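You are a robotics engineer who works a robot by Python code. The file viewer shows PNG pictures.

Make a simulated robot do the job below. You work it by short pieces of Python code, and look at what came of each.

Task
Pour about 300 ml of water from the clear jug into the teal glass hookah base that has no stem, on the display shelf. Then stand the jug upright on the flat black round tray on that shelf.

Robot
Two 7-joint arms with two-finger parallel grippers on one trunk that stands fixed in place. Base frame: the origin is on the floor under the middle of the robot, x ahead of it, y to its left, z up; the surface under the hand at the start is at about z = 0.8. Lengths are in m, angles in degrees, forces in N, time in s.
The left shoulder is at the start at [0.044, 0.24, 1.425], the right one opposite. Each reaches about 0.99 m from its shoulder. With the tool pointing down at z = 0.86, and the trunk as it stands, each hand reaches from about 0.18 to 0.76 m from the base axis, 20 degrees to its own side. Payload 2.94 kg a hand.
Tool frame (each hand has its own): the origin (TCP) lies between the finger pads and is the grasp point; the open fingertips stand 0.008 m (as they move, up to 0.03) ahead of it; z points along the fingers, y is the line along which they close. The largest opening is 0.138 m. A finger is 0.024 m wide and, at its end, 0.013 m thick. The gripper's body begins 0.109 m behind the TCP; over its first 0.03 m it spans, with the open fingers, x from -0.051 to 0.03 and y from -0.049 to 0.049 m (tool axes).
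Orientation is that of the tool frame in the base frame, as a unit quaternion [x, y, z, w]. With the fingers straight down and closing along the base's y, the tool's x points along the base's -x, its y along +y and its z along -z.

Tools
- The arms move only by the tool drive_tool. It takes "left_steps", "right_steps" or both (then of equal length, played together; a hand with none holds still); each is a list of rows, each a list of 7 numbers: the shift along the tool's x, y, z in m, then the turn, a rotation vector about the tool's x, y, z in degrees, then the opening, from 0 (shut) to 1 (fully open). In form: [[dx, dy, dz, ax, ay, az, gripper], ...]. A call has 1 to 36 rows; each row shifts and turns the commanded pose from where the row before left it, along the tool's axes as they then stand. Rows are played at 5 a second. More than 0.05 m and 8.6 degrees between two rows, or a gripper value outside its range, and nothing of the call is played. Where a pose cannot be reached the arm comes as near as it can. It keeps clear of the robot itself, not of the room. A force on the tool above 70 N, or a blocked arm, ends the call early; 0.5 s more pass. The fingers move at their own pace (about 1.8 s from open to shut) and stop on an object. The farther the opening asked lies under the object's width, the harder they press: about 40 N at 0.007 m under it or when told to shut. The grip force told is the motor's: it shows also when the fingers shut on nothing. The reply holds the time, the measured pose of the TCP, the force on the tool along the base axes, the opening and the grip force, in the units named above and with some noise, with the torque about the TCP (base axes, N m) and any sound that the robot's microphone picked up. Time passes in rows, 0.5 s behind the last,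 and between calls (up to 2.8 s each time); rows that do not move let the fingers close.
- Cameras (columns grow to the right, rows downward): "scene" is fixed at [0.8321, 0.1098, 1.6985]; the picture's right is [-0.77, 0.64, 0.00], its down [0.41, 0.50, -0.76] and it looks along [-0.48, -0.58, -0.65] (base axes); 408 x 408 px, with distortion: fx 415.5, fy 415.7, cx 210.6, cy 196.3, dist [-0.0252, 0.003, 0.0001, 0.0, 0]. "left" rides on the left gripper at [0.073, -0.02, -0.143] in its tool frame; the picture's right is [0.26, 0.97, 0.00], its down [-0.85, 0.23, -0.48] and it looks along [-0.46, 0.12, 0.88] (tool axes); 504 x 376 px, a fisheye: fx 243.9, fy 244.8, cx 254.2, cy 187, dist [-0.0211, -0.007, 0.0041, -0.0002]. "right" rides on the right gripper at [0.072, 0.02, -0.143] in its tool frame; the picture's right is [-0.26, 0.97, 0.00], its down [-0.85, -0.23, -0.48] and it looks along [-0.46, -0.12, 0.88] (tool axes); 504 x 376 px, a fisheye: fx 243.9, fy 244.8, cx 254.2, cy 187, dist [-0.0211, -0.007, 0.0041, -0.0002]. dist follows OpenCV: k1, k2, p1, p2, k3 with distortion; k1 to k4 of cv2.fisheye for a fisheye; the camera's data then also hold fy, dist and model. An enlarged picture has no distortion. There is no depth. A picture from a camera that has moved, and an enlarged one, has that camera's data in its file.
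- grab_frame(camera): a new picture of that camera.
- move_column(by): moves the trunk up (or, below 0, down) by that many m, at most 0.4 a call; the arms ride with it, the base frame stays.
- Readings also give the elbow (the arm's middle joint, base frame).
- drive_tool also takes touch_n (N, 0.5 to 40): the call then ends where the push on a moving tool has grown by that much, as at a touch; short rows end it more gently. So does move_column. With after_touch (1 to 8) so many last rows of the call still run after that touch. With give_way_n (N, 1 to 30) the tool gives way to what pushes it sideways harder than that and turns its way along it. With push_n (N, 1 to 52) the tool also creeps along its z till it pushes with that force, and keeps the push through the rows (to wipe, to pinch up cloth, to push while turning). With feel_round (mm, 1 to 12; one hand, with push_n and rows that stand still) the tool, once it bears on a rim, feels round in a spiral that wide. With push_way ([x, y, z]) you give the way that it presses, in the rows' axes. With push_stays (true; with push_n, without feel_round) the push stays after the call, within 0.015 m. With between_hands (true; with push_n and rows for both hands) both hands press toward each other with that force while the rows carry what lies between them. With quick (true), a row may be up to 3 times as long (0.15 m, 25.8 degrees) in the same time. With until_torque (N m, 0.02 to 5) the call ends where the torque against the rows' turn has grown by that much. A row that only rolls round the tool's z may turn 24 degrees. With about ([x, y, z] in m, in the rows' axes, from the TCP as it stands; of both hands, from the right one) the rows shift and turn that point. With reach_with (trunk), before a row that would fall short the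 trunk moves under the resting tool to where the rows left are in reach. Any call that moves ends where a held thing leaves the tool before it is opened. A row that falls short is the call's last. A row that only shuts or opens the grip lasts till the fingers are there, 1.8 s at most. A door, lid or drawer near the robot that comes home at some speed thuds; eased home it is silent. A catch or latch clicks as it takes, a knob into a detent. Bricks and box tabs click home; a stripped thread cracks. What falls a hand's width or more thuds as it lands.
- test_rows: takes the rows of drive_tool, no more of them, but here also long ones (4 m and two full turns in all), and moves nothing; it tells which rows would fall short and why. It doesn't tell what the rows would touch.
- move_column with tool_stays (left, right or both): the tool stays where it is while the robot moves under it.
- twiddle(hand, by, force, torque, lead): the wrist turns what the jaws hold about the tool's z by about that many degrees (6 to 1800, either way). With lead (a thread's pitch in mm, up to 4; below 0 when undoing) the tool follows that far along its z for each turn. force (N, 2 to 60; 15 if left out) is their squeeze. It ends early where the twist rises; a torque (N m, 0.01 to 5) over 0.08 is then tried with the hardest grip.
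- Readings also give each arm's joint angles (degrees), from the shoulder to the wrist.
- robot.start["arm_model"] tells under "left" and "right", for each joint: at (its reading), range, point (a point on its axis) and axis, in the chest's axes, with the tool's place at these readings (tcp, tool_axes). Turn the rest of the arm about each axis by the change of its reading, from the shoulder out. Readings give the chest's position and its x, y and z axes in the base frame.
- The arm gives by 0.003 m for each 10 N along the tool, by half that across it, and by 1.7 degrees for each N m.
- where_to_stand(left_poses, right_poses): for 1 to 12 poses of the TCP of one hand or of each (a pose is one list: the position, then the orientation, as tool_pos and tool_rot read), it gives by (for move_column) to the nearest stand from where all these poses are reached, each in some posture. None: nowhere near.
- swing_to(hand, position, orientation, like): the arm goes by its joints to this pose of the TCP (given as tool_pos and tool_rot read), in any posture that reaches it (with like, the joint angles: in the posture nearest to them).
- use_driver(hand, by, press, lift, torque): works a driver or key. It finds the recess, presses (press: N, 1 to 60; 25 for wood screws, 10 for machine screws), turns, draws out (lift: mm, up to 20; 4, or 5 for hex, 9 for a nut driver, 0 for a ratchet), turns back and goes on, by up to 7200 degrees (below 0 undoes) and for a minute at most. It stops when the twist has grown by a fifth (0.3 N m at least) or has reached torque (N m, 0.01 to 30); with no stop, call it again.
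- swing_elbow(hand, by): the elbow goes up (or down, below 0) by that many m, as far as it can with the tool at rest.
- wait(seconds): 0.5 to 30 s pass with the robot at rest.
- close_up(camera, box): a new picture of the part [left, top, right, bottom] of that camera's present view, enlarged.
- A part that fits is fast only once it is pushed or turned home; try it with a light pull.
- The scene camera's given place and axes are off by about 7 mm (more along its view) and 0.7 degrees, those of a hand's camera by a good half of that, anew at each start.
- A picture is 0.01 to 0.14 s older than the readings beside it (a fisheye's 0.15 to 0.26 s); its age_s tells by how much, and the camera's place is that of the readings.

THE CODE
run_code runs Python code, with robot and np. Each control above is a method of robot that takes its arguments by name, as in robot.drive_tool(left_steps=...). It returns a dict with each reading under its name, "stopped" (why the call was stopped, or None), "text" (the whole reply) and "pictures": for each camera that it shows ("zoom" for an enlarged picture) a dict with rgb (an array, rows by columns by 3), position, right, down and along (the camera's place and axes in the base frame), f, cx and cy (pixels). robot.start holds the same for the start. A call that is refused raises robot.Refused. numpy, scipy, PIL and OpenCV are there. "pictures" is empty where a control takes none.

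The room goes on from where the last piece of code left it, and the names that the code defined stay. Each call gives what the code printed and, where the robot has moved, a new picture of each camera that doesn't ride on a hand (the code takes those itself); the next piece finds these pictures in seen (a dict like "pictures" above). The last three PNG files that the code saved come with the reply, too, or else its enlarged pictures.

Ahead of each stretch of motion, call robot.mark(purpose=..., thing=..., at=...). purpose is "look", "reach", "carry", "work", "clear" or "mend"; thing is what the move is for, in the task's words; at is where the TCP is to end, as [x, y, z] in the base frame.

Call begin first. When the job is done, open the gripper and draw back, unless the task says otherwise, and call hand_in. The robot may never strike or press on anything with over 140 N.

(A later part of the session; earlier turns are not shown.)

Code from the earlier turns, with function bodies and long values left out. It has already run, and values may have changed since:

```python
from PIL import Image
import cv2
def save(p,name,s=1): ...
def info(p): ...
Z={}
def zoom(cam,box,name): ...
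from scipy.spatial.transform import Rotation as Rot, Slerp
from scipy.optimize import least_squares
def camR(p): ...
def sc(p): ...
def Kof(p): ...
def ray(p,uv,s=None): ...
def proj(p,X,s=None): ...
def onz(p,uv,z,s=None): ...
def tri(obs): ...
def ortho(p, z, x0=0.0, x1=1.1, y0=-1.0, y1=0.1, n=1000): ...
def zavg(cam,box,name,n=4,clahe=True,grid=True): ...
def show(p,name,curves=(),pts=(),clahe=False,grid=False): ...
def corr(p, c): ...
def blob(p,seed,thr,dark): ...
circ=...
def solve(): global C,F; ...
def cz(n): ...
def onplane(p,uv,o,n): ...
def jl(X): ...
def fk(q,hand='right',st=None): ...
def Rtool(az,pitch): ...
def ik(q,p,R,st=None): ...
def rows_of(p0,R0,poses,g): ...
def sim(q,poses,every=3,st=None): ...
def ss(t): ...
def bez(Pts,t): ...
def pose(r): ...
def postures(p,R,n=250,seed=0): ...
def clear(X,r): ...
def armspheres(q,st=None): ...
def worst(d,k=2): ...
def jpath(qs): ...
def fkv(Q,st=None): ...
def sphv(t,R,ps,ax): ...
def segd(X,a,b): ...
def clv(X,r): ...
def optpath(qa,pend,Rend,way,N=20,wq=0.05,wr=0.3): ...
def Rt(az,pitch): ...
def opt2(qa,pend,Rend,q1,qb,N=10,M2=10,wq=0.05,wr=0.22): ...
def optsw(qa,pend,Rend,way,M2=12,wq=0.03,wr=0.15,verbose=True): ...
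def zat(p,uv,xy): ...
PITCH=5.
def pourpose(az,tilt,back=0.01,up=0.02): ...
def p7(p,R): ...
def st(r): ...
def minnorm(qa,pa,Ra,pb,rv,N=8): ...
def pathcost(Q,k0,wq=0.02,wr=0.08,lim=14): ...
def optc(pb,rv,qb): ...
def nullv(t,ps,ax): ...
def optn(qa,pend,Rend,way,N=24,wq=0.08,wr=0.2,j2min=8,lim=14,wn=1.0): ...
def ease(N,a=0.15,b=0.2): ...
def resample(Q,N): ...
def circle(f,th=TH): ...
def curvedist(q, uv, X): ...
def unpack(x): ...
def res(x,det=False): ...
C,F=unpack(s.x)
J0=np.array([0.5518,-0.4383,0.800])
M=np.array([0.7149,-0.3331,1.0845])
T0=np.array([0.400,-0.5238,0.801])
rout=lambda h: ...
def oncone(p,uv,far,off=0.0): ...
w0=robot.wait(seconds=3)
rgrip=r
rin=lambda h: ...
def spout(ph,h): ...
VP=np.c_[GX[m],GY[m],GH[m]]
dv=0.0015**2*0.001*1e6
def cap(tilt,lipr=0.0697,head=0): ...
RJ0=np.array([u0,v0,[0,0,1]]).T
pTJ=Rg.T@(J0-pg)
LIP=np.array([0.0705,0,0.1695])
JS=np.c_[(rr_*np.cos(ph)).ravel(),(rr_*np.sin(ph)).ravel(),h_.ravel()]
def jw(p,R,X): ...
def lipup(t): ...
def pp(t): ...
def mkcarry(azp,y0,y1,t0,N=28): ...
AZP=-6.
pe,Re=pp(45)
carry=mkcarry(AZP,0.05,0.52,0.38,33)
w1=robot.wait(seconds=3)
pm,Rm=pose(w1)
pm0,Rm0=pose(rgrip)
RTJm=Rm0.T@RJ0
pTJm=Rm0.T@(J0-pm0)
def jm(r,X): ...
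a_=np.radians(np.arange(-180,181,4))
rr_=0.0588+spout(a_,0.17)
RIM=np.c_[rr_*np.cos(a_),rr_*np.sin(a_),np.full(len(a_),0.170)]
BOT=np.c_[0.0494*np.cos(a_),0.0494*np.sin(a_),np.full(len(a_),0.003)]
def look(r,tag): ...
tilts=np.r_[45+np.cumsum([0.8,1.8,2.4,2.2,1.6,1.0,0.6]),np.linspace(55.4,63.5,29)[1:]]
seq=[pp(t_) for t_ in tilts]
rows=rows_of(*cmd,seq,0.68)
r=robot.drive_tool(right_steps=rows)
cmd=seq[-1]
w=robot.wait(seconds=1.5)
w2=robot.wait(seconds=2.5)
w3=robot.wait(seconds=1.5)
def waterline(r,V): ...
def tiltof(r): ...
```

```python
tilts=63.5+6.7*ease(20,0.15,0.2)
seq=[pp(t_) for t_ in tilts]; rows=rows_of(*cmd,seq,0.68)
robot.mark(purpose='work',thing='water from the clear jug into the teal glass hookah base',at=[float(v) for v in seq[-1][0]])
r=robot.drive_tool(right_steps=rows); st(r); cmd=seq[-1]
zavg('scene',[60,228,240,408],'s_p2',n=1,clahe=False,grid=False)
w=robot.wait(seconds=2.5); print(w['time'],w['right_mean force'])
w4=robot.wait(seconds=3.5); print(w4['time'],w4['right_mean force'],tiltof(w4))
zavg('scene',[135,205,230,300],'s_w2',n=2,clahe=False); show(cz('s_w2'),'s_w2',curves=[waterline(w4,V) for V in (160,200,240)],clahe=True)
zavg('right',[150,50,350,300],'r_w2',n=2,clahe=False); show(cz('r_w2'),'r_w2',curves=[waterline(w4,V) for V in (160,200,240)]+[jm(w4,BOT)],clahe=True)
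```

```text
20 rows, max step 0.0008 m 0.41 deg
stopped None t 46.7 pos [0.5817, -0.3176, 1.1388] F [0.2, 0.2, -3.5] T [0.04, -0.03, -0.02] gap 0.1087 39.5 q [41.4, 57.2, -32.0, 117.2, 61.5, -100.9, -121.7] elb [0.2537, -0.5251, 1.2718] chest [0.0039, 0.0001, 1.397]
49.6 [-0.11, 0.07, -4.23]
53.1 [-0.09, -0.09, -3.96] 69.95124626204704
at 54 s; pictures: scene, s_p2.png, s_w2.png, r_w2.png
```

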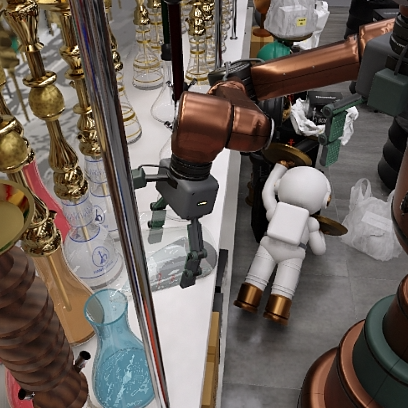

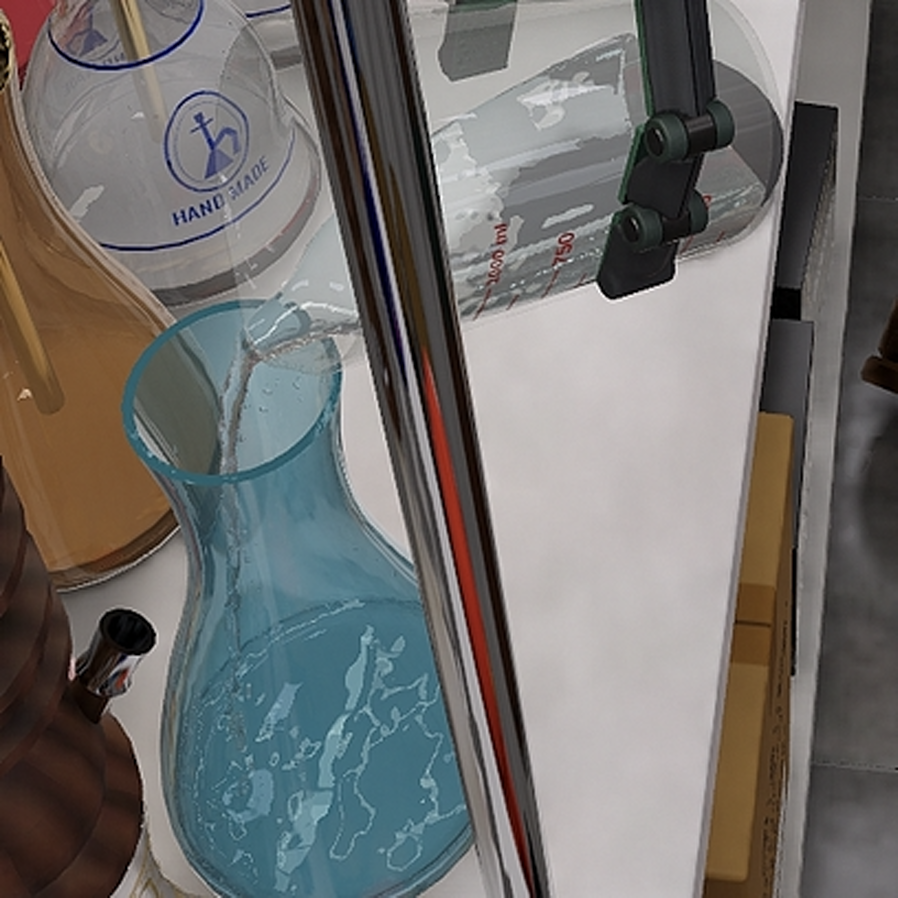

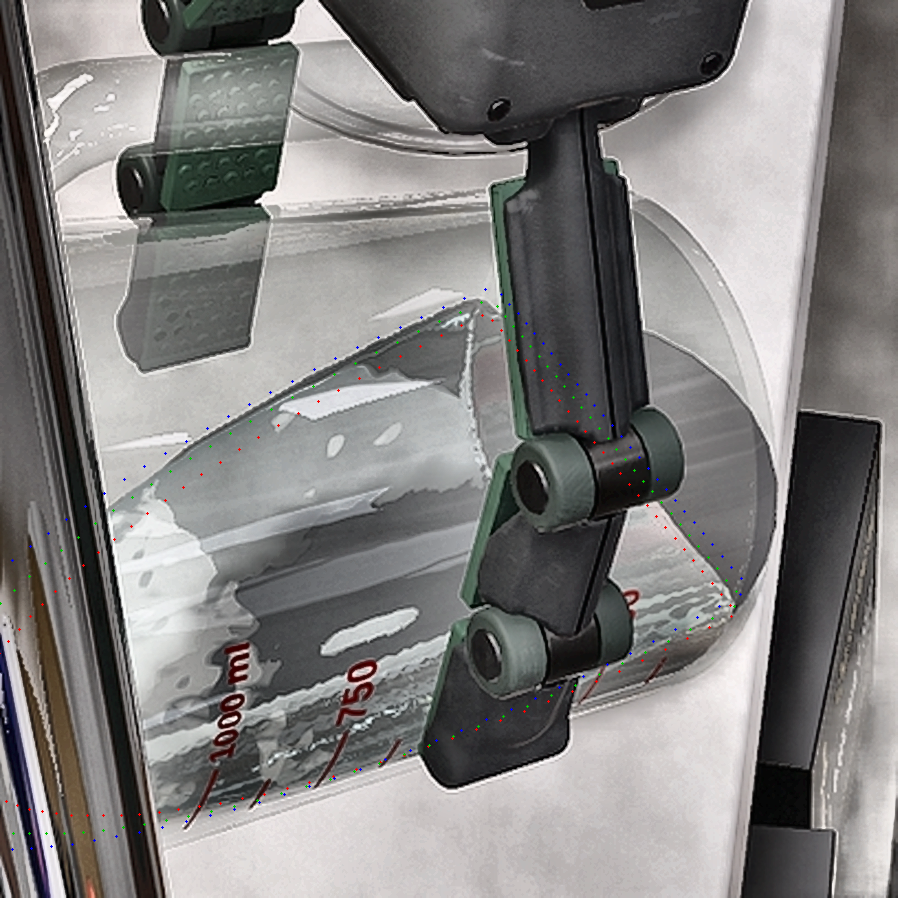

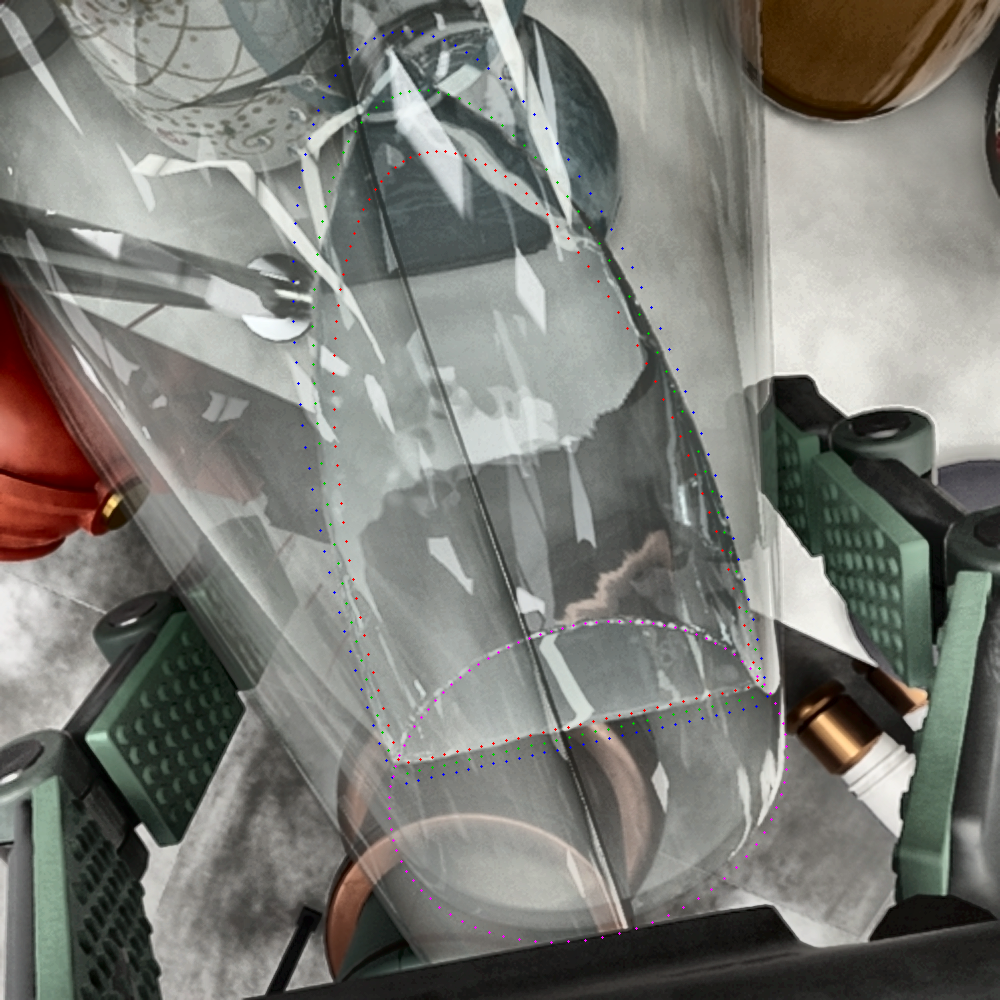

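```python
w5=robot.wait(seconds=4); print(w5['time'],w5['right_mean force'],w5['left_mean force'],tiltof(w5))
print([x['left_mean force'] for x in (w0,w1,w2,w3,w4)])
show(cz('s_45'),'s_45',curves=[waterline(w1,V) for V in (450,500,550)],clahe=True)
zavg('scene',[135,205,230,300],'s_w3',n=2,clahe=False); show(cz('s_w3'),'s_w3',curves=[waterline(w5,V) for V in (160,200,240)],clahe=True)
zavg('right',[170,30,330,250],'r_w3',n=2,clahe=False); show(cz('r_w3'),'r_w3',curves=[waterline(w5,V) for V in (160,200,240)],clahe=True)
```

```text
60.5 [-0.03, 0.07, -3.53] [0.0, -0.08, 0.06] 69.95124626204704
[[-0.04, 0.01, -0.01], [0.08, 0.0, -0.05], [-0.12, 0.02, 0.02], [-0.15, 0.13, 0.13], [-0.07, -0.01, 0.09]]
at 62 s; pictures: scene, s_45.png, s_w3.png, r_w3.png
```

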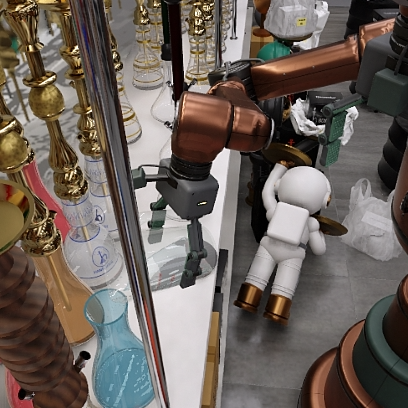

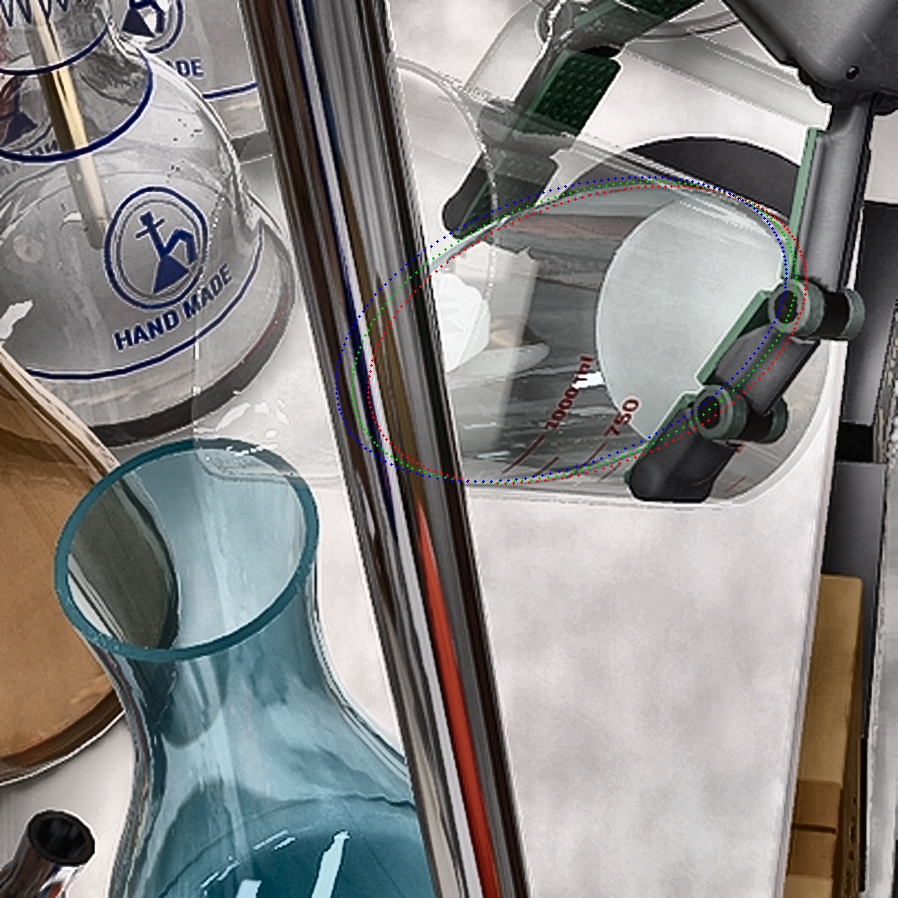

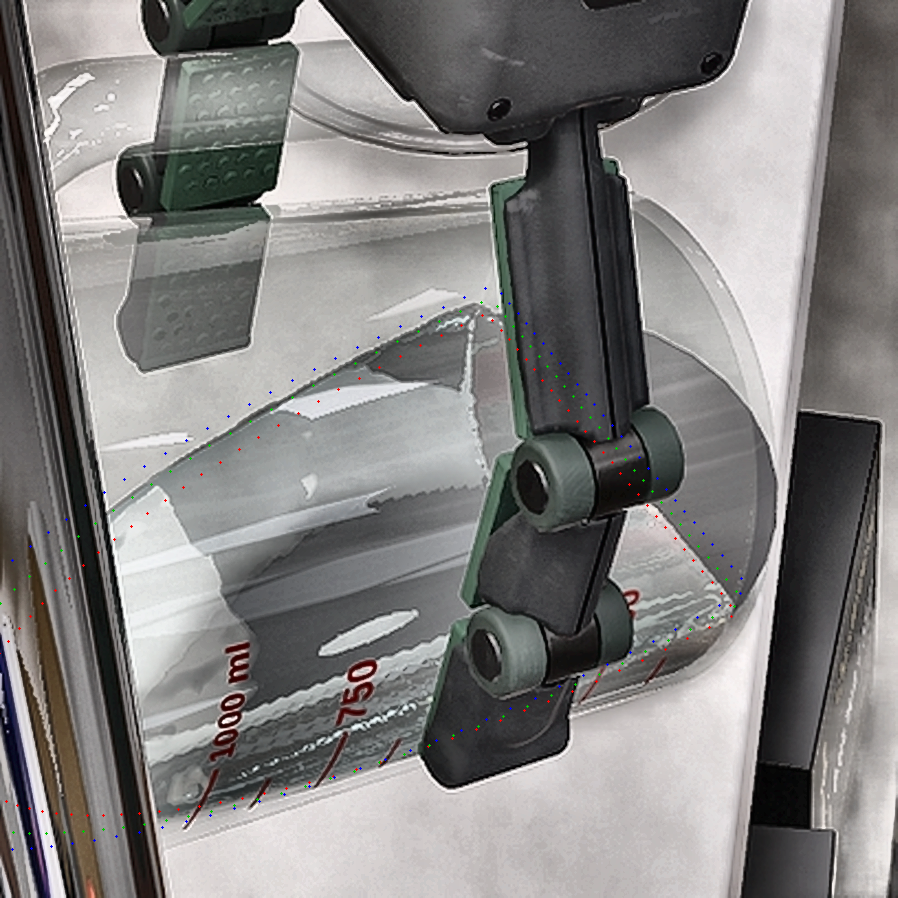

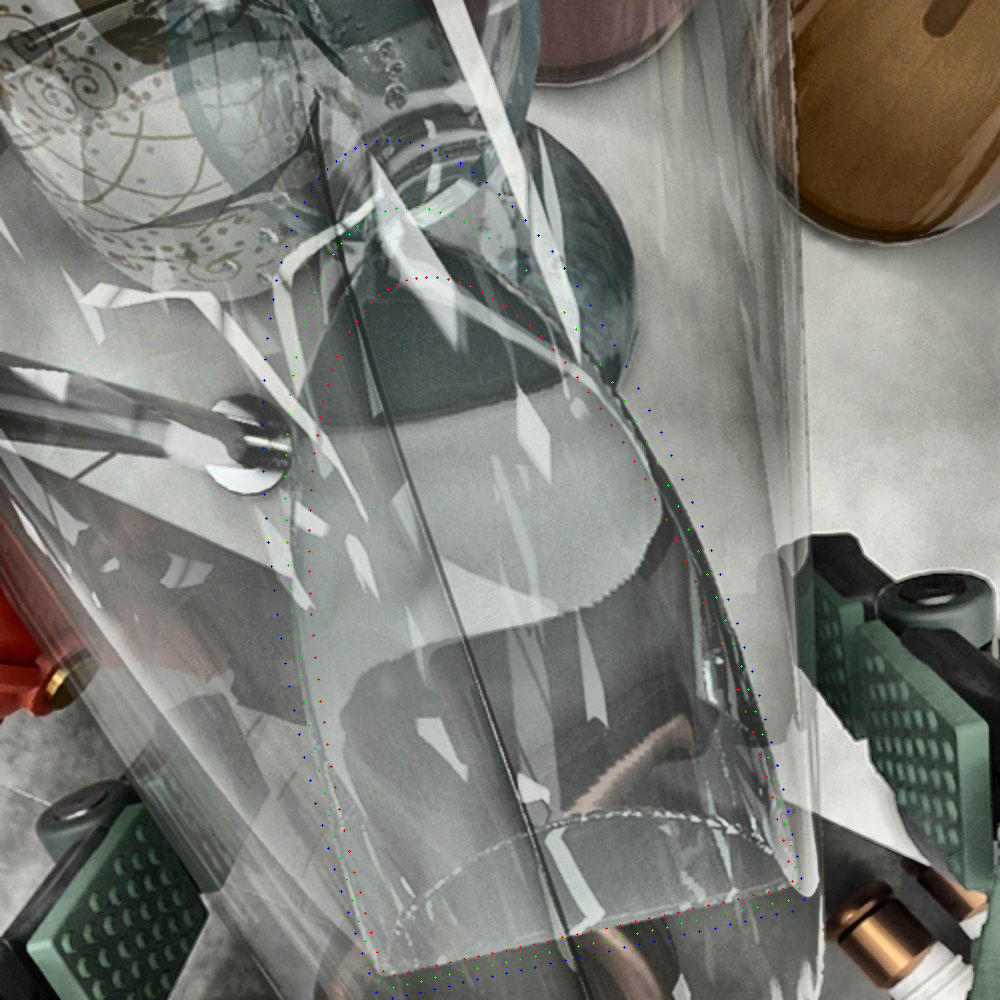

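```python
tilts=70.2-(70.2-50)*ease(8,0.3,0.3)
seq=[pp(t_) for t_ in tilts]; rows=rows_of(*cmd,seq,0.68)
pb_,Rb_=seq[-1]
AZT=-36.; RT=Rtool(AZT,PITCH); pT=T0-RT@pTJ; pTa=pT+[0,0,0.012]
back=[]
for s in ease(30,0.3,0.35):
    p=bez([pb_,pb_+[-0.08,-0.02,0.0],pTa+[0,0,0.15],pTa],s)
    back.append((p,Rtool(AZP+(AZT-AZP)*ss((s-0.25)/0.65),PITCH+50*(1-np.clip(s/0.62,0,1))**1.5)))
rows2=rows_of(pb_,Rb_,back,0.68)
q=np.array(w5['right_joint angles']); wc=1
for i,(p,R) in enumerate(seq+back):
    q=ik(q,p,R); cj=clear(jw(p,R,JS),0); ca=clear(*armspheres(q))
    if i%2==1: print(p,q.round(0),fk(q)[2][3].round(2),worst(cj,2),worst(ca,2))
print(robot.test_rows(right_steps=rows_of(*cmd,seq[3::4]+back+[(pT,RT),(pT-0.13*RT[:,2]+[0,0,0.03],RT)],0.68))['text'])
robot.mark(purpose='work',thing='clear jug',at=[float(v) for v in pb_])
r=robot.drive_tool(right_steps=rows); st(r); cmd=seq[-1]
```

```text
8 rows, max step 0.0068 m 3.56 deg
30 rows, max step 0.0210 m 4.65 deg
[ 0.5812 -0.3191  1.1318] [  39.   58.  -32.  119.   58.  -98. -121.] [ 0.24 -0.53  1.27] [('teal', 0.013), ('pole', 0.064)] [('pole', 0.09), ('redstem', 0.105)]
[ 0.5784 -0.3188  1.1186] [  34.   59.  -33.  124.   49.  -93. -120.] [ 0.22 -0.54  1.25] [('teal', 0.012), ('pole', 0.065)] [('pole', 0.093), ('redstem', 0.102)]
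[ 0.5775 -0.3187  1.1086] [  29.   59.  -34.  127.   38.  -87. -118.] [ 0.19 -0.55  1.24] [('teal', 0.013), ('pole', 0.066)] [('pole', 0.094), ('redstem', 0.105)]
[ 0.5777 -0.3187  1.1055] [  27.   59.  -35.  128.   34.  -85. -117.] [ 0.19 -0.55  1.23] [('teal', 0.015), ('pole', 0.067)] [('pole', 0.094), ('redstem', 0.105)]
[ 0.5751 -0.3194  1.1055] [  26.   59.  -35.  129.   32.  -84. -116.] [ 0.18 -0.55  1.23] [('teal', 0.018), ('pole', 0.068)] [('pole', 0.096), ('redstem', 0.105)]
[ 0.5671 -0.3222  1.1051] [  22.   60.  -35.  131.   26.  -82. -115.] [ 0.16 -0.55  1.22] [('teal', 0.027), ('pole', 0.076)] [('pole', 0.105), ('redstem', 0.106)]
[ 0.5535 -0.329   1.1034] [  15.   61.  -35.  133.   15.  -77. -113.] [ 0.13 -0.56  1.21] [('teal', 0.042), ('pole', 0.091)] [('redstem', 0.114), ('pole', 0.12)]
[ 0.5343 -0.3423  1.0987] [   6.   61.  -34.  134.    0.  -69. -109.] [ 0.08 -0.57  1.2 ] [('teal', 0.065), ('orange', 0.114)] [('teal', 0.133), ('redstem', 0.14)]
[ 0.5102 -0.3639  1.0891] [  -7.   59.  -30.  132.  -19.  -56. -104.] [ 0.01 -0.56  1.19] [('teal', 0.095), ('orange', 0.123)] [('teal', 0.149), ('hand1', 0.163)]
[ 0.4862 -0.3901  1.075 ] [-18.  52. -25. 126. -38. -46. -96.] [-0.05 -0.53  1.16] [('teal', 0.129), ('orange', 0.13)] [('hand1', 0.156), ('teal', 0.165)]
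[ 0.4636 -0.4183  1.0565] [-24.  43. -19. 119. -57. -39. -86.] [-0.1  -0.49  1.13] [('orange', 0.142), ('hand1', 0.147)] [('hand1', 0.156), ('redstem', 0.179)]
[ 0.4431 -0.4465  1.0336] [-27.  35. -14. 112. -74. -37. -74.] [-0.13 -0.45  1.11] [('hand1', 0.137), ('orange', 0.158)] [('redstem', 0.151), ('hand1', 0.167)]
[ 0.4254 -0.4728  1.0063] [-28.  31. -13. 107. -81. -40. -67.] [-0.13 -0.43  1.1 ] [('hand1', 0.125), ('shelf', 0.138)] [('redstem', 0.132), ('shelf', 0.18)]
[ 0.4112 -0.4952  0.9746] [-27.  29. -13. 101. -84. -44. -63.] [-0.13 -0.42  1.1 ] [('shelf', 0.106), ('hand1', 0.118)] [('redstem', 0.118), ('shelf', 0.15)]
[ 0.4025 -0.5097  0.944 ] [-26.  28. -13.  95. -88. -46. -58.] [-0.13 -0.41  1.09] [('shelf', 0.076), ('redstem', 0.103)] [('redstem', 0.089), ('shelf', 0.121)]
[ 0.3981 -0.5172  0.9179] [-25.  28. -14.  90. -91. -47. -52.] [-0.12 -0.41  1.09] [('shelf', 0.049), ('redstem', 0.093)] [('redstem', 0.069), ('shelf', 0.097)]
[ 0.3964 -0.5201  0.898 ] [-24.  29. -15.  86. -93. -48. -48.] [-0.11 -0.41  1.09] [('shelf', 0.03), ('redstem', 0.088)] [('redstem', 0.058), ('shelf', 0.08)]
[ 0.396  -0.5208  0.8856] [-23.  29. -15.  84. -94. -48. -46.] [-0.11 -0.41  1.08] [('shelf', 0.017), ('redstem', 0.087)] [('redstem', 0.051), ('shelf', 0.07)]
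[ 0.396  -0.5209  0.8814] [-23.  29. -16.  83. -95. -49. -45.] [-0.1  -0.41  1.08] [('shelf', 0.013), ('redstem', 0.086)] [('redstem', 0.05), ('shelf', 0.066)]
34 rows, max step 0.1359 m 10.10 deg
every row is in reach
stopped None t 66.3 pos [0.5751, -0.3175, 1.1064] F [-0.4, 0.5, -3.0] T [0.0, 0.02, 0.04] gap 0.1087 39.8 q [26.9, 58.6, -34.7, 128.2, 34.0, -86.2, -116.7] elb [0.1856, -0.5463, 1.23] chest [0.0037, -0.0, 1.3973]
at 66 s; pictures: scene
```

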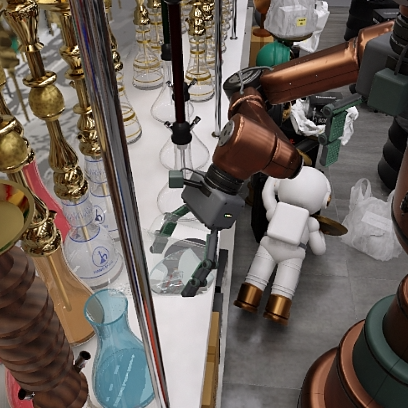

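```python
robot.mark(purpose='carry',thing='clear jug to the flat black round tray',at=[float(v) for v in pT])
r=robot.drive_tool(right_steps=rows2); st(r); cmd=back[-1]
print('jug bottom',jm(r,[0,0,0]),'tilt',tiltof(r))
for cam,box in (('scene',[145,185,255,295]),('left',[60,25,160,115]),('right',[150,130,380,320])):
    n=cam[0]+'_tr'; zavg(cam,box,n,n=2,clahe=False)
    show(cz(n),n,curves=[jm(r,RIM),jm(r,BOT),waterline(r,200)])
```

```text
stopped None t 72.7 pos [0.3945, -0.5205, 0.8816] F [0.5, -0.9, -3.0] T [0.0, -0.03, 0.03] gap 0.1087 40.6 q [-23.2, 29.6, -16.9, 83.3, -93.5, -49.6, -45.1] elb [-0.1053, -0.4211, 1.085] chest [0.0035, -0.0002, 1.3972]
jug bottom [[ 0.3994 -0.5244  0.8129]] tilt 0.09752649004120512
at 73 s; pictures: scene, s_tr.png, l_tr.png, r_tr.png
```

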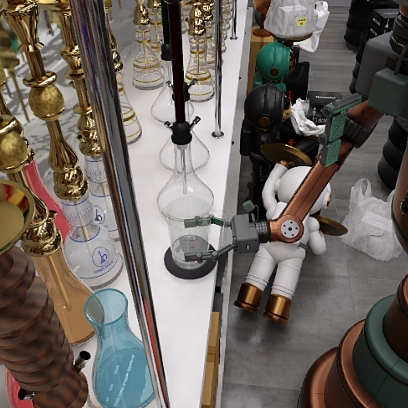

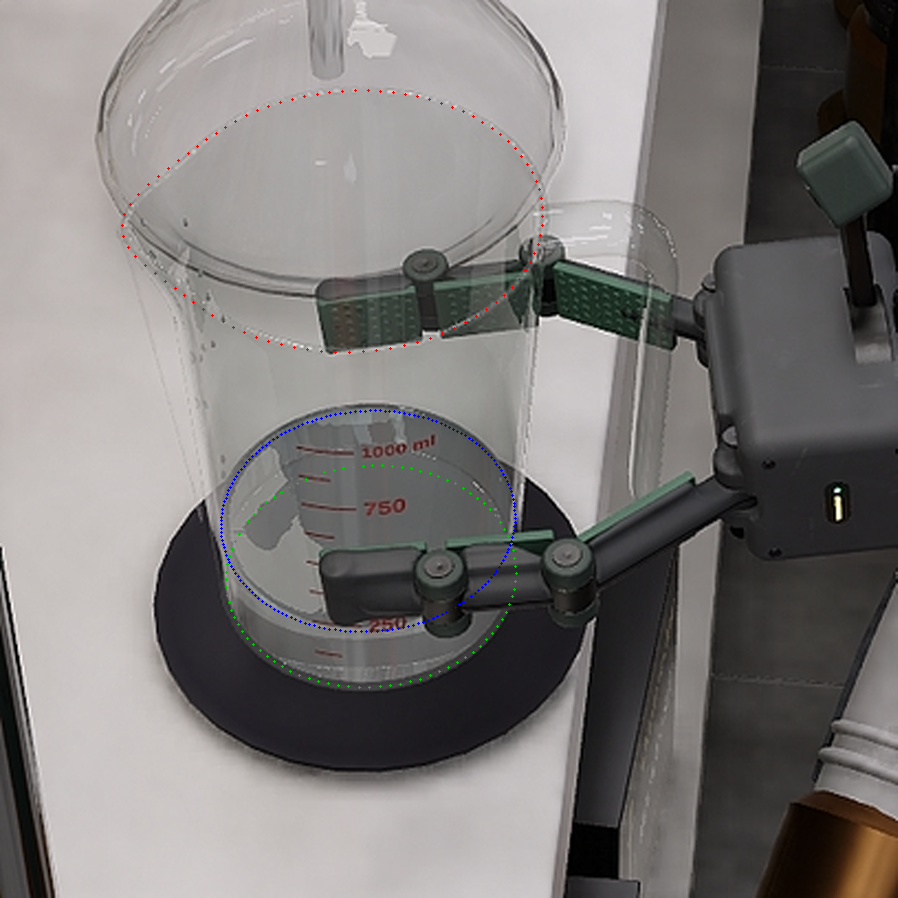

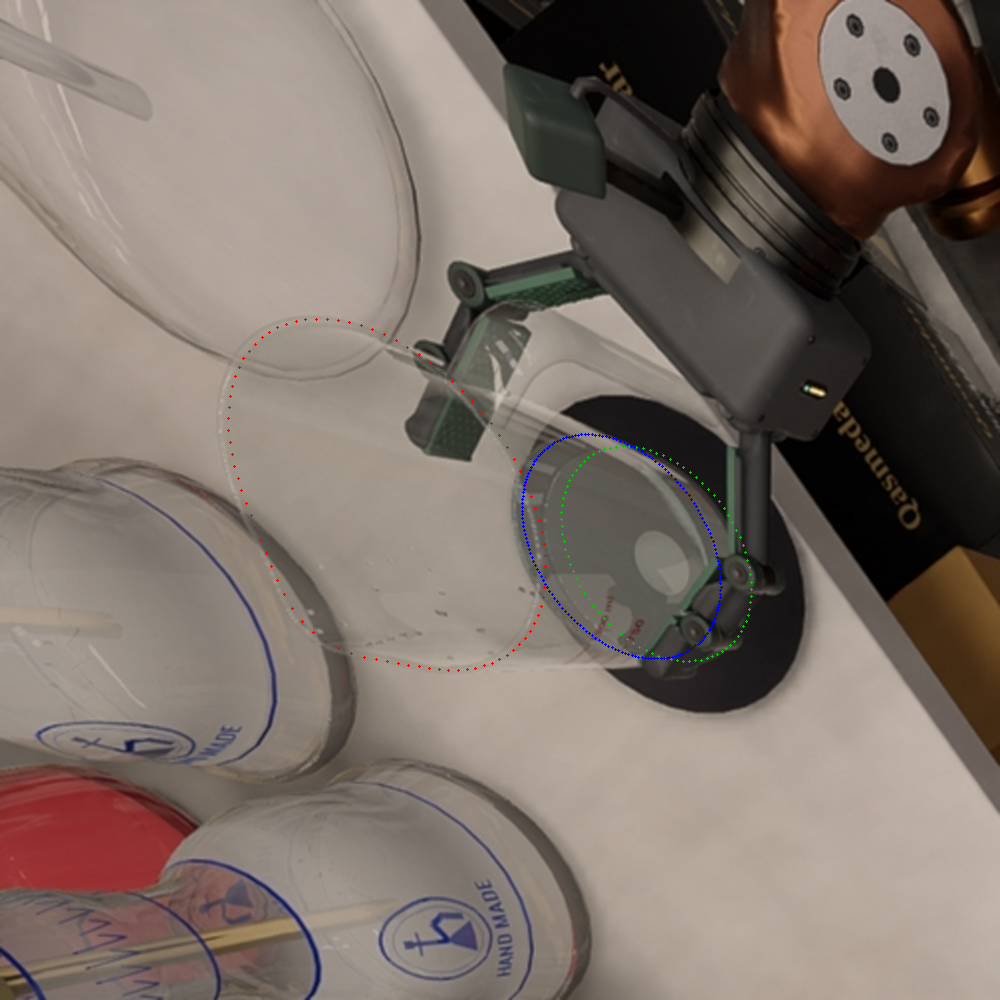

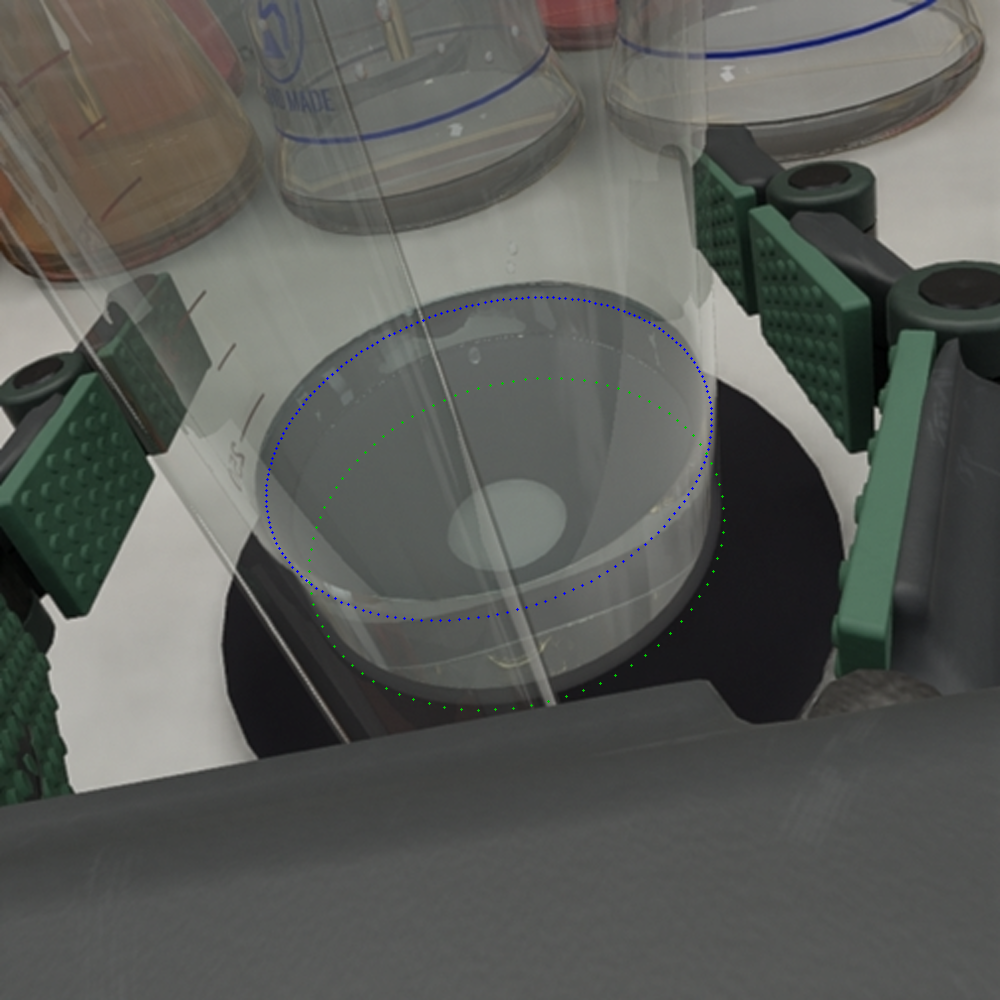

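```python
w6=robot.wait(seconds=2); print(w6['right_mean force'])
zavg('scene',[163,222,221,280],'s_lv',n=4)
zavg('right',[185,160,340,300],'r_lv',n=4)
p=robot.grab_frame(camera='right')['pictures']['right']; Z['r_now']=p
a=np.hstack([cv2.resize(Z[n]['rgb'][100:320,150:350],None,fx=3.5,fy=3.5,interpolation=cv2.INTER_CUBIC) for n in ('r_g','r_now')])
Image.fromarray(a).save('cmp.png')
```

```text
[-0.03, 0.19, -3.9]
at 75 s; pictures: scene, s_lv.png, r_lv.png, cmp.png
```

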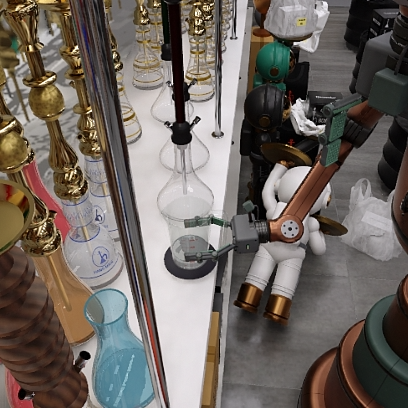

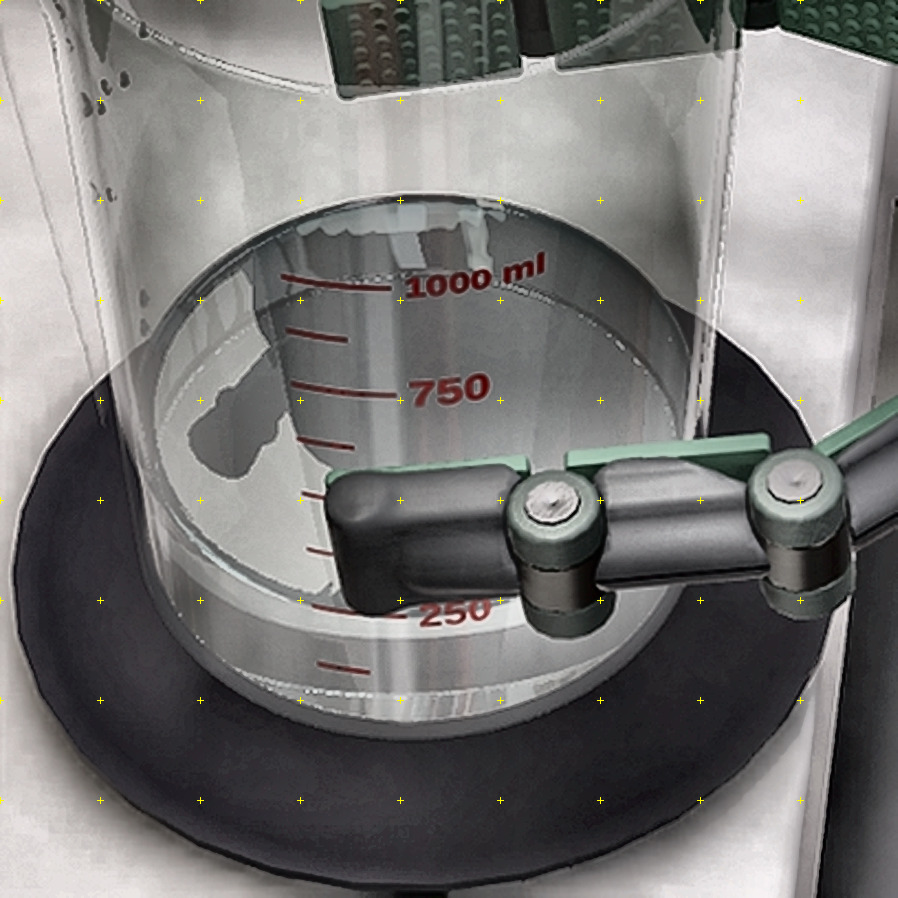

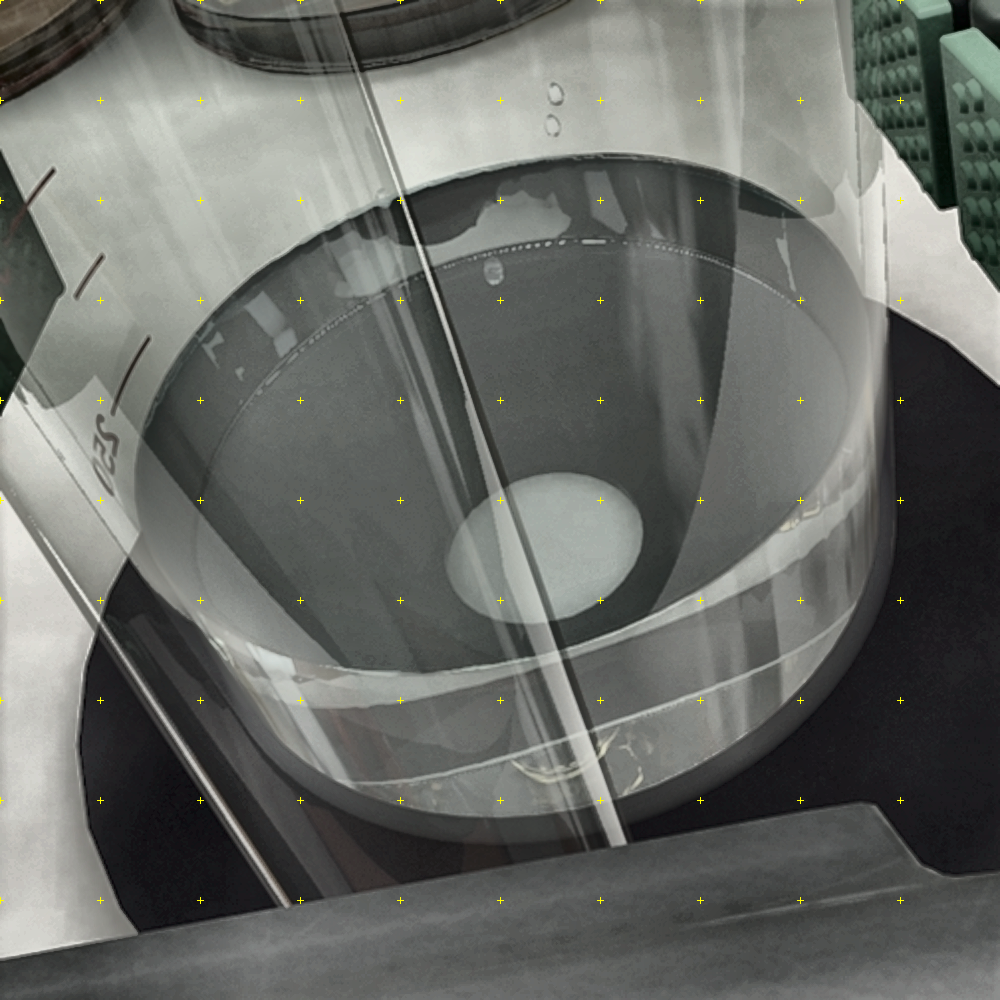

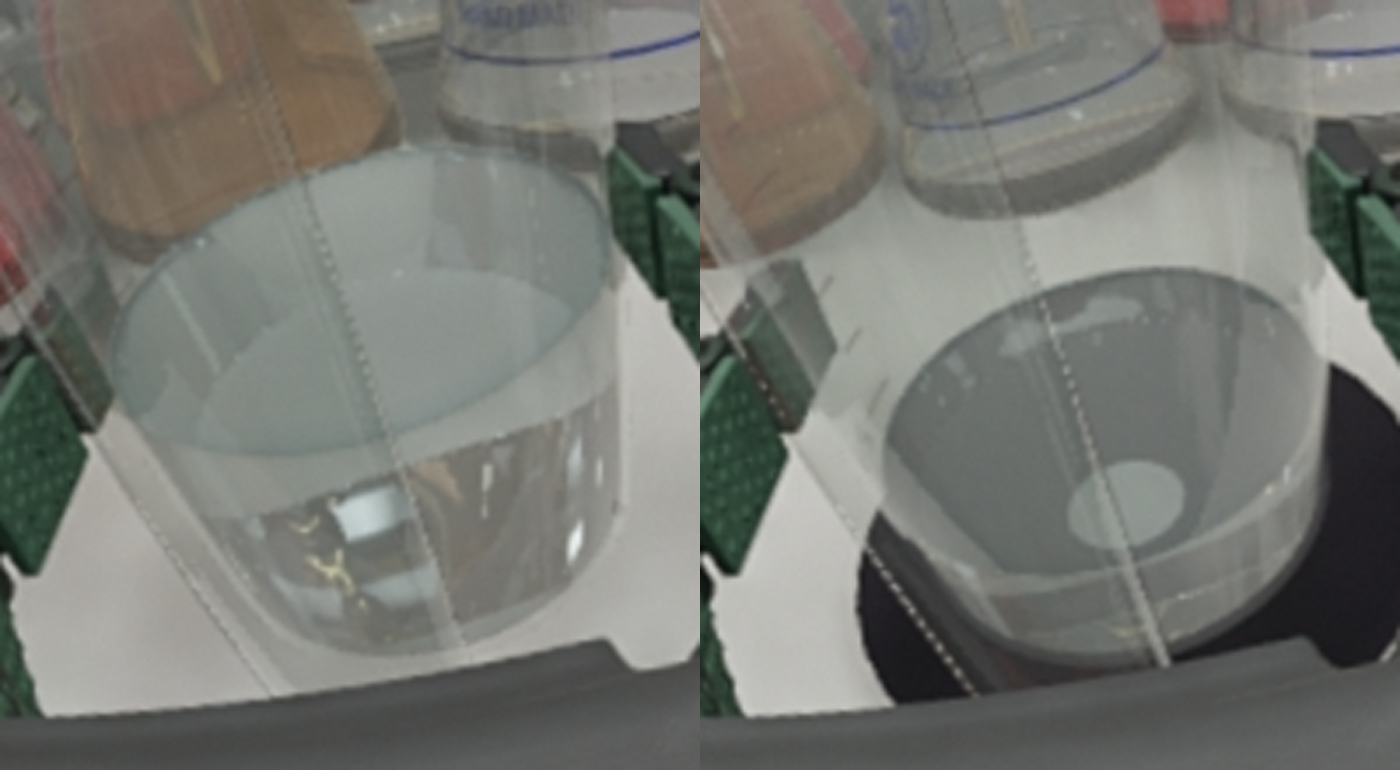

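```python
def fitc(rd,obs,x0):
    def f(x):
        X=jm(rd,circle(x)); return np.concatenate([curvedist(cz(n),uv,X)*np.linalg.norm(X[0]-cz(n)['position']) for n,uv in obs.items()])
    s=least_squares(f,x0,x_scale=0.001); return s.x,round(float(np.sqrt((s.fun**2).mean())),5)
def fith(rd,obs,xy=(0,0)):
    def f(x):
        X=jm(rd,circle([*xy,*x])); return np.concatenate([curvedist(cz(n),uv,X)*np.linalg.norm(X[0]-cz(n)['position']) for n,uv in obs.items()])
    s=least_squares(f,[0.04,0.05],x_scale=0.001); return s.x,round(float(np.sqrt((s.fun**2).mean())),5)
now={'s_lv':[(143,400),(165,325),(220,262),(300,215),(410,193),(500,202),(600,243),(670,310),(693,380),(165,490),(230,570),(300,606)],
'r_lv':[(133,480),(150,405),(210,322),(300,250),(420,188),(520,161),(620,153),(720,170),(800,213),(860,290),(874,370),(840,460),(780,530),(700,590),(600,638),(500,665),(400,674),(300,660),(210,620),(150,550)]}
print('now',fitc(w6,now,[0,0,0.035,0.0495]))
for n in now: print(n,fith(w6,{n:now[n]}))
flo={'s_lv':[(155,440),(200,350),(300,293),(400,273),(520,287),(620,345),(672,425),(200,640),(300,706),(400,722),(500,708),(600,652)],
'r_lv':[(198,520),(230,425),(300,340),(400,280),(500,249),(600,241),(700,255),(790,300),(848,400),(300,762),(400,805),(500,817),(650,790),(750,735),(830,655)]}
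print('floor',fitc(w6,flo,[0,0,0.008,0.048]))
bef=circ['water'][1]
print('before',fitc(rgrip,bef,[0,0,0.068,0.0515]))
for n in bef: print(n,fith(rgrip,{n:bef[n]}))
def tojug(rd,X): p,R=pose(rd); return ((X-p)@R-pTJm)@RTJm
for nm,uv in zip((1000,875,750,625,500,375,250,125),[(290,278),(295,333),(300,386),(303,440),(308,494),(312,551),(318,607),(324,665)]):
    q_=cz('s_lv'); d=ray(q_,uv)[0]; ts=np.linspace(0.8,1.3,10001); X=tojug(w6,q_['position']+ts[:,None]*d); e=np.hypot(X[:,0],X[:,1])-rout(X[:,2]); print(nm,X[np.where(np.diff(np.sign(e)))[0][0]])
```

```text
now (array([0.0005, 0.0007, 0.0355, 0.0492]), 0.00064)
s_lv (array([0.0336, 0.0493]), 0.0006)
r_lv (array([0.0363, 0.0491]), 0.00049)
floor (array([0.0021, 0.0024, 0.0129, 0.0518]), 0.002)
before (array([-0.    ,  0.0001,  0.0681,  0.0515]), 0.00042)
sj (array([0.0678, 0.0515]), 0.00022)
lj (array([0.068 , 0.0512]), 0.00037)
rj (array([0.068 , 0.0516]), 0.00051)
rj2 (array([0.0682, 0.0516]), 0.00043)
1000 [0.0182 0.0539 0.1241]
875 [0.0181 0.053  0.1101]
750 [0.018  0.0522 0.0963]
625 [0.0182 0.0512 0.0819]
500 [0.0181 0.0503 0.0673]
375 [0.0182 0.0493 0.0516]
250 [0.0179 0.0483 0.0359]
125 [0.0177 0.0474 0.0193]
at 75 s; pictures: none, as the robot has not moved
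```

```python
def cmp2(uv,off): return ((np.array(uv,float)-[off,0]+0.5)/3.5+[150,100])*2.2-0.5
g_=cmp2([(112,372),(130,310),(200,243),(300,182),(400,150),(480,146),(560,170),(608,240),(590,305),(520,372),(400,432),(290,456),(200,449),(140,420)],0)
n_=cmp2([(884,450),(905,390),(970,330),(1060,286),(1160,267),(1240,280),(1300,325),(1322,390),(1290,470),(1200,538),(1100,570),(1010,571),(930,535)],700)
def fitxyh(rd,obs):
    def f(x):
        X=jm(rd,circle([*x,rin(x[2])])); return np.concatenate([curvedist(cz(n),uv,X)*np.linalg.norm(X[0]-cz(n)['position']) for n,uv in obs.items()])
    s=least_squares(f,[0,0,0.05],x_scale=0.001); return s.x,round(float(np.sqrt((s.fun**2).mean())),5)
for xy in ((0,0),(0.001,0.0007)):
    a=fith(rgrip,{'r_g':g_},xy); b=fith(w6,{'r_now':n_},xy); print(a,b,'ml',(a[0][0]-b[0][0])*250/0.0314)
print(fitxyh(rgrip,{'r_g':g_}),fitxyh(w6,{'r_now':n_}),fitxyh(w6,{'r_lv':now['r_lv']}))
for n,rd in (('r_g',rgrip),('r_now',w6),('r_lv',w6)):
    p,R=pose(rd); print(n,R.T@(Z[n]['position']-p),R.T@Z[n]['along'])
```

```text
(array([0.0694, 0.0504]), 0.00181) (array([0.0368, 0.0488]), 0.00068) ml 259.73206778932365
(array([0.0688, 0.0507]), 0.00146) (array([0.036 , 0.0491]), 0.00088) ml 261.4983819328029
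(array([0.0033, 0.0027, 0.0673]), 0.0008) (array([0.0023, 0.0001, 0.035 ]), 0.00067) (array([0.0012, 0.0005, 0.0352]), 0.00042)
r_g [ 0.0716  0.0183 -0.1433] [-0.4593 -0.1234  0.8797]
r_now [ 0.0724  0.0206 -0.1437] [-0.4589 -0.1275  0.8793]
r_lv [ 0.0724  0.0206 -0.1437] [-0.4589 -0.1275  0.8793]
at 75 s; pictures: none, as the robot has not moved
```

```python
fwd=[]
for s in ease(27,0.3,0.3):
    s=1-s
    fwd.append((bez([pb_,pb_+[-0.08,-0.02,0.0],pTa+[0,0,0.15],pTa],s),Rtool(AZP+(AZT-AZP)*ss((s-0.25)/0.65),PITCH+50*(1-np.clip(s/0.62,0,1))**1.5)))
rows=rows_of(*cmd,fwd,0.68)
tl=50+np.cumsum([1,2,2.8,3,2.8,2.4,1.9,1.4,1.0,0.8,0.65,0.55,0.5,0.45,0.45,0.4,0.3,0.2]); print(tl[-1])
seq=[pp(t_) for t_ in tl]
tr=robot.test_rows(right_steps=rows_of(*cmd,fwd+seq[5::6],0.68))['text']; print(tr)
assert tr.startswith('every')
robot.mark(purpose='mend',thing='clear jug back to the teal glass hookah base to top up to 300 ml',at=[float(v) for v in pb_])
r=robot.drive_tool(right_steps=rows); st(r); cmd=fwd[-1]
lipw=jm(r,LIP)[0]; print('lip-mouth',lipw-M)
assert r['stopped'] is None and np.linalg.norm(pose(r)[0]-cmd[0])<0.005
robot.mark(purpose='work',thing='water from the clear jug into the teal glass hookah base',at=[float(v) for v in seq[-1][0]])
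r=robot.drive_tool(right_steps=rows_of(*cmd,seq,0.68)); st(r); cmd=seq[-1]
zavg('scene',[60,228,240,408],'s_p3',n=1,clahe=False,grid=False)
w7=robot.wait(seconds=3); print(w7['time'],w7['right_mean force'],tiltof(w7))
zavg('scene',[135,205,230,300],'s_w4',n=1,clahe=False); show(cz('s_w4'),'s_w4',curves=[waterline(w7,V) for V in (120,160,200)],clahe=True)
zavg('right',[170,30,330,250],'r_w4',n=1,clahe=False); show(cz('r_w4'),'r_w4',curves=[waterline(w7,V) for V in (120,160,200)],clahe=True)
```

```text
27 rows, max step 0.0225 m 5.04 deg
72.6
30 rows, max step 0.0225 m 14.00 deg
every row is in reach
stopped None t 80.5 pos [0.5765, -0.3181, 1.1051] F [0.2, -0.1, -3.1] T [0.01, -0.03, 0.0] gap 0.1087 39.8 q [26.2, 58.1, -34.1, 128.2, 33.5, -86.1, -117.2] elb [0.185, -0.5453, 1.2275] chest [0.0032, 0.0001, 1.3981]
lip-mouth [-0.0126  0.0014  0.0265]
18 rows, max step 0.0053 m 3.00 deg
stopped None t 84.2 pos [0.582, -0.3188, 1.1419] F [1.0, -0.1, -3.6] T [-0.04, 0.01, 0.02] gap 0.1087 40.0 q [44.2, 58.8, -34.1, 115.4, 65.7, -100.2, -121.5] elb [0.257, -0.5287, 1.2863] chest [0.0032, 0.0001, 1.3977]
87.5 [0.08, 0.08, -3.69] 72.28920772741898
at 88 s; pictures: scene, s_p3.png, s_w4.png, r_w4.png
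```

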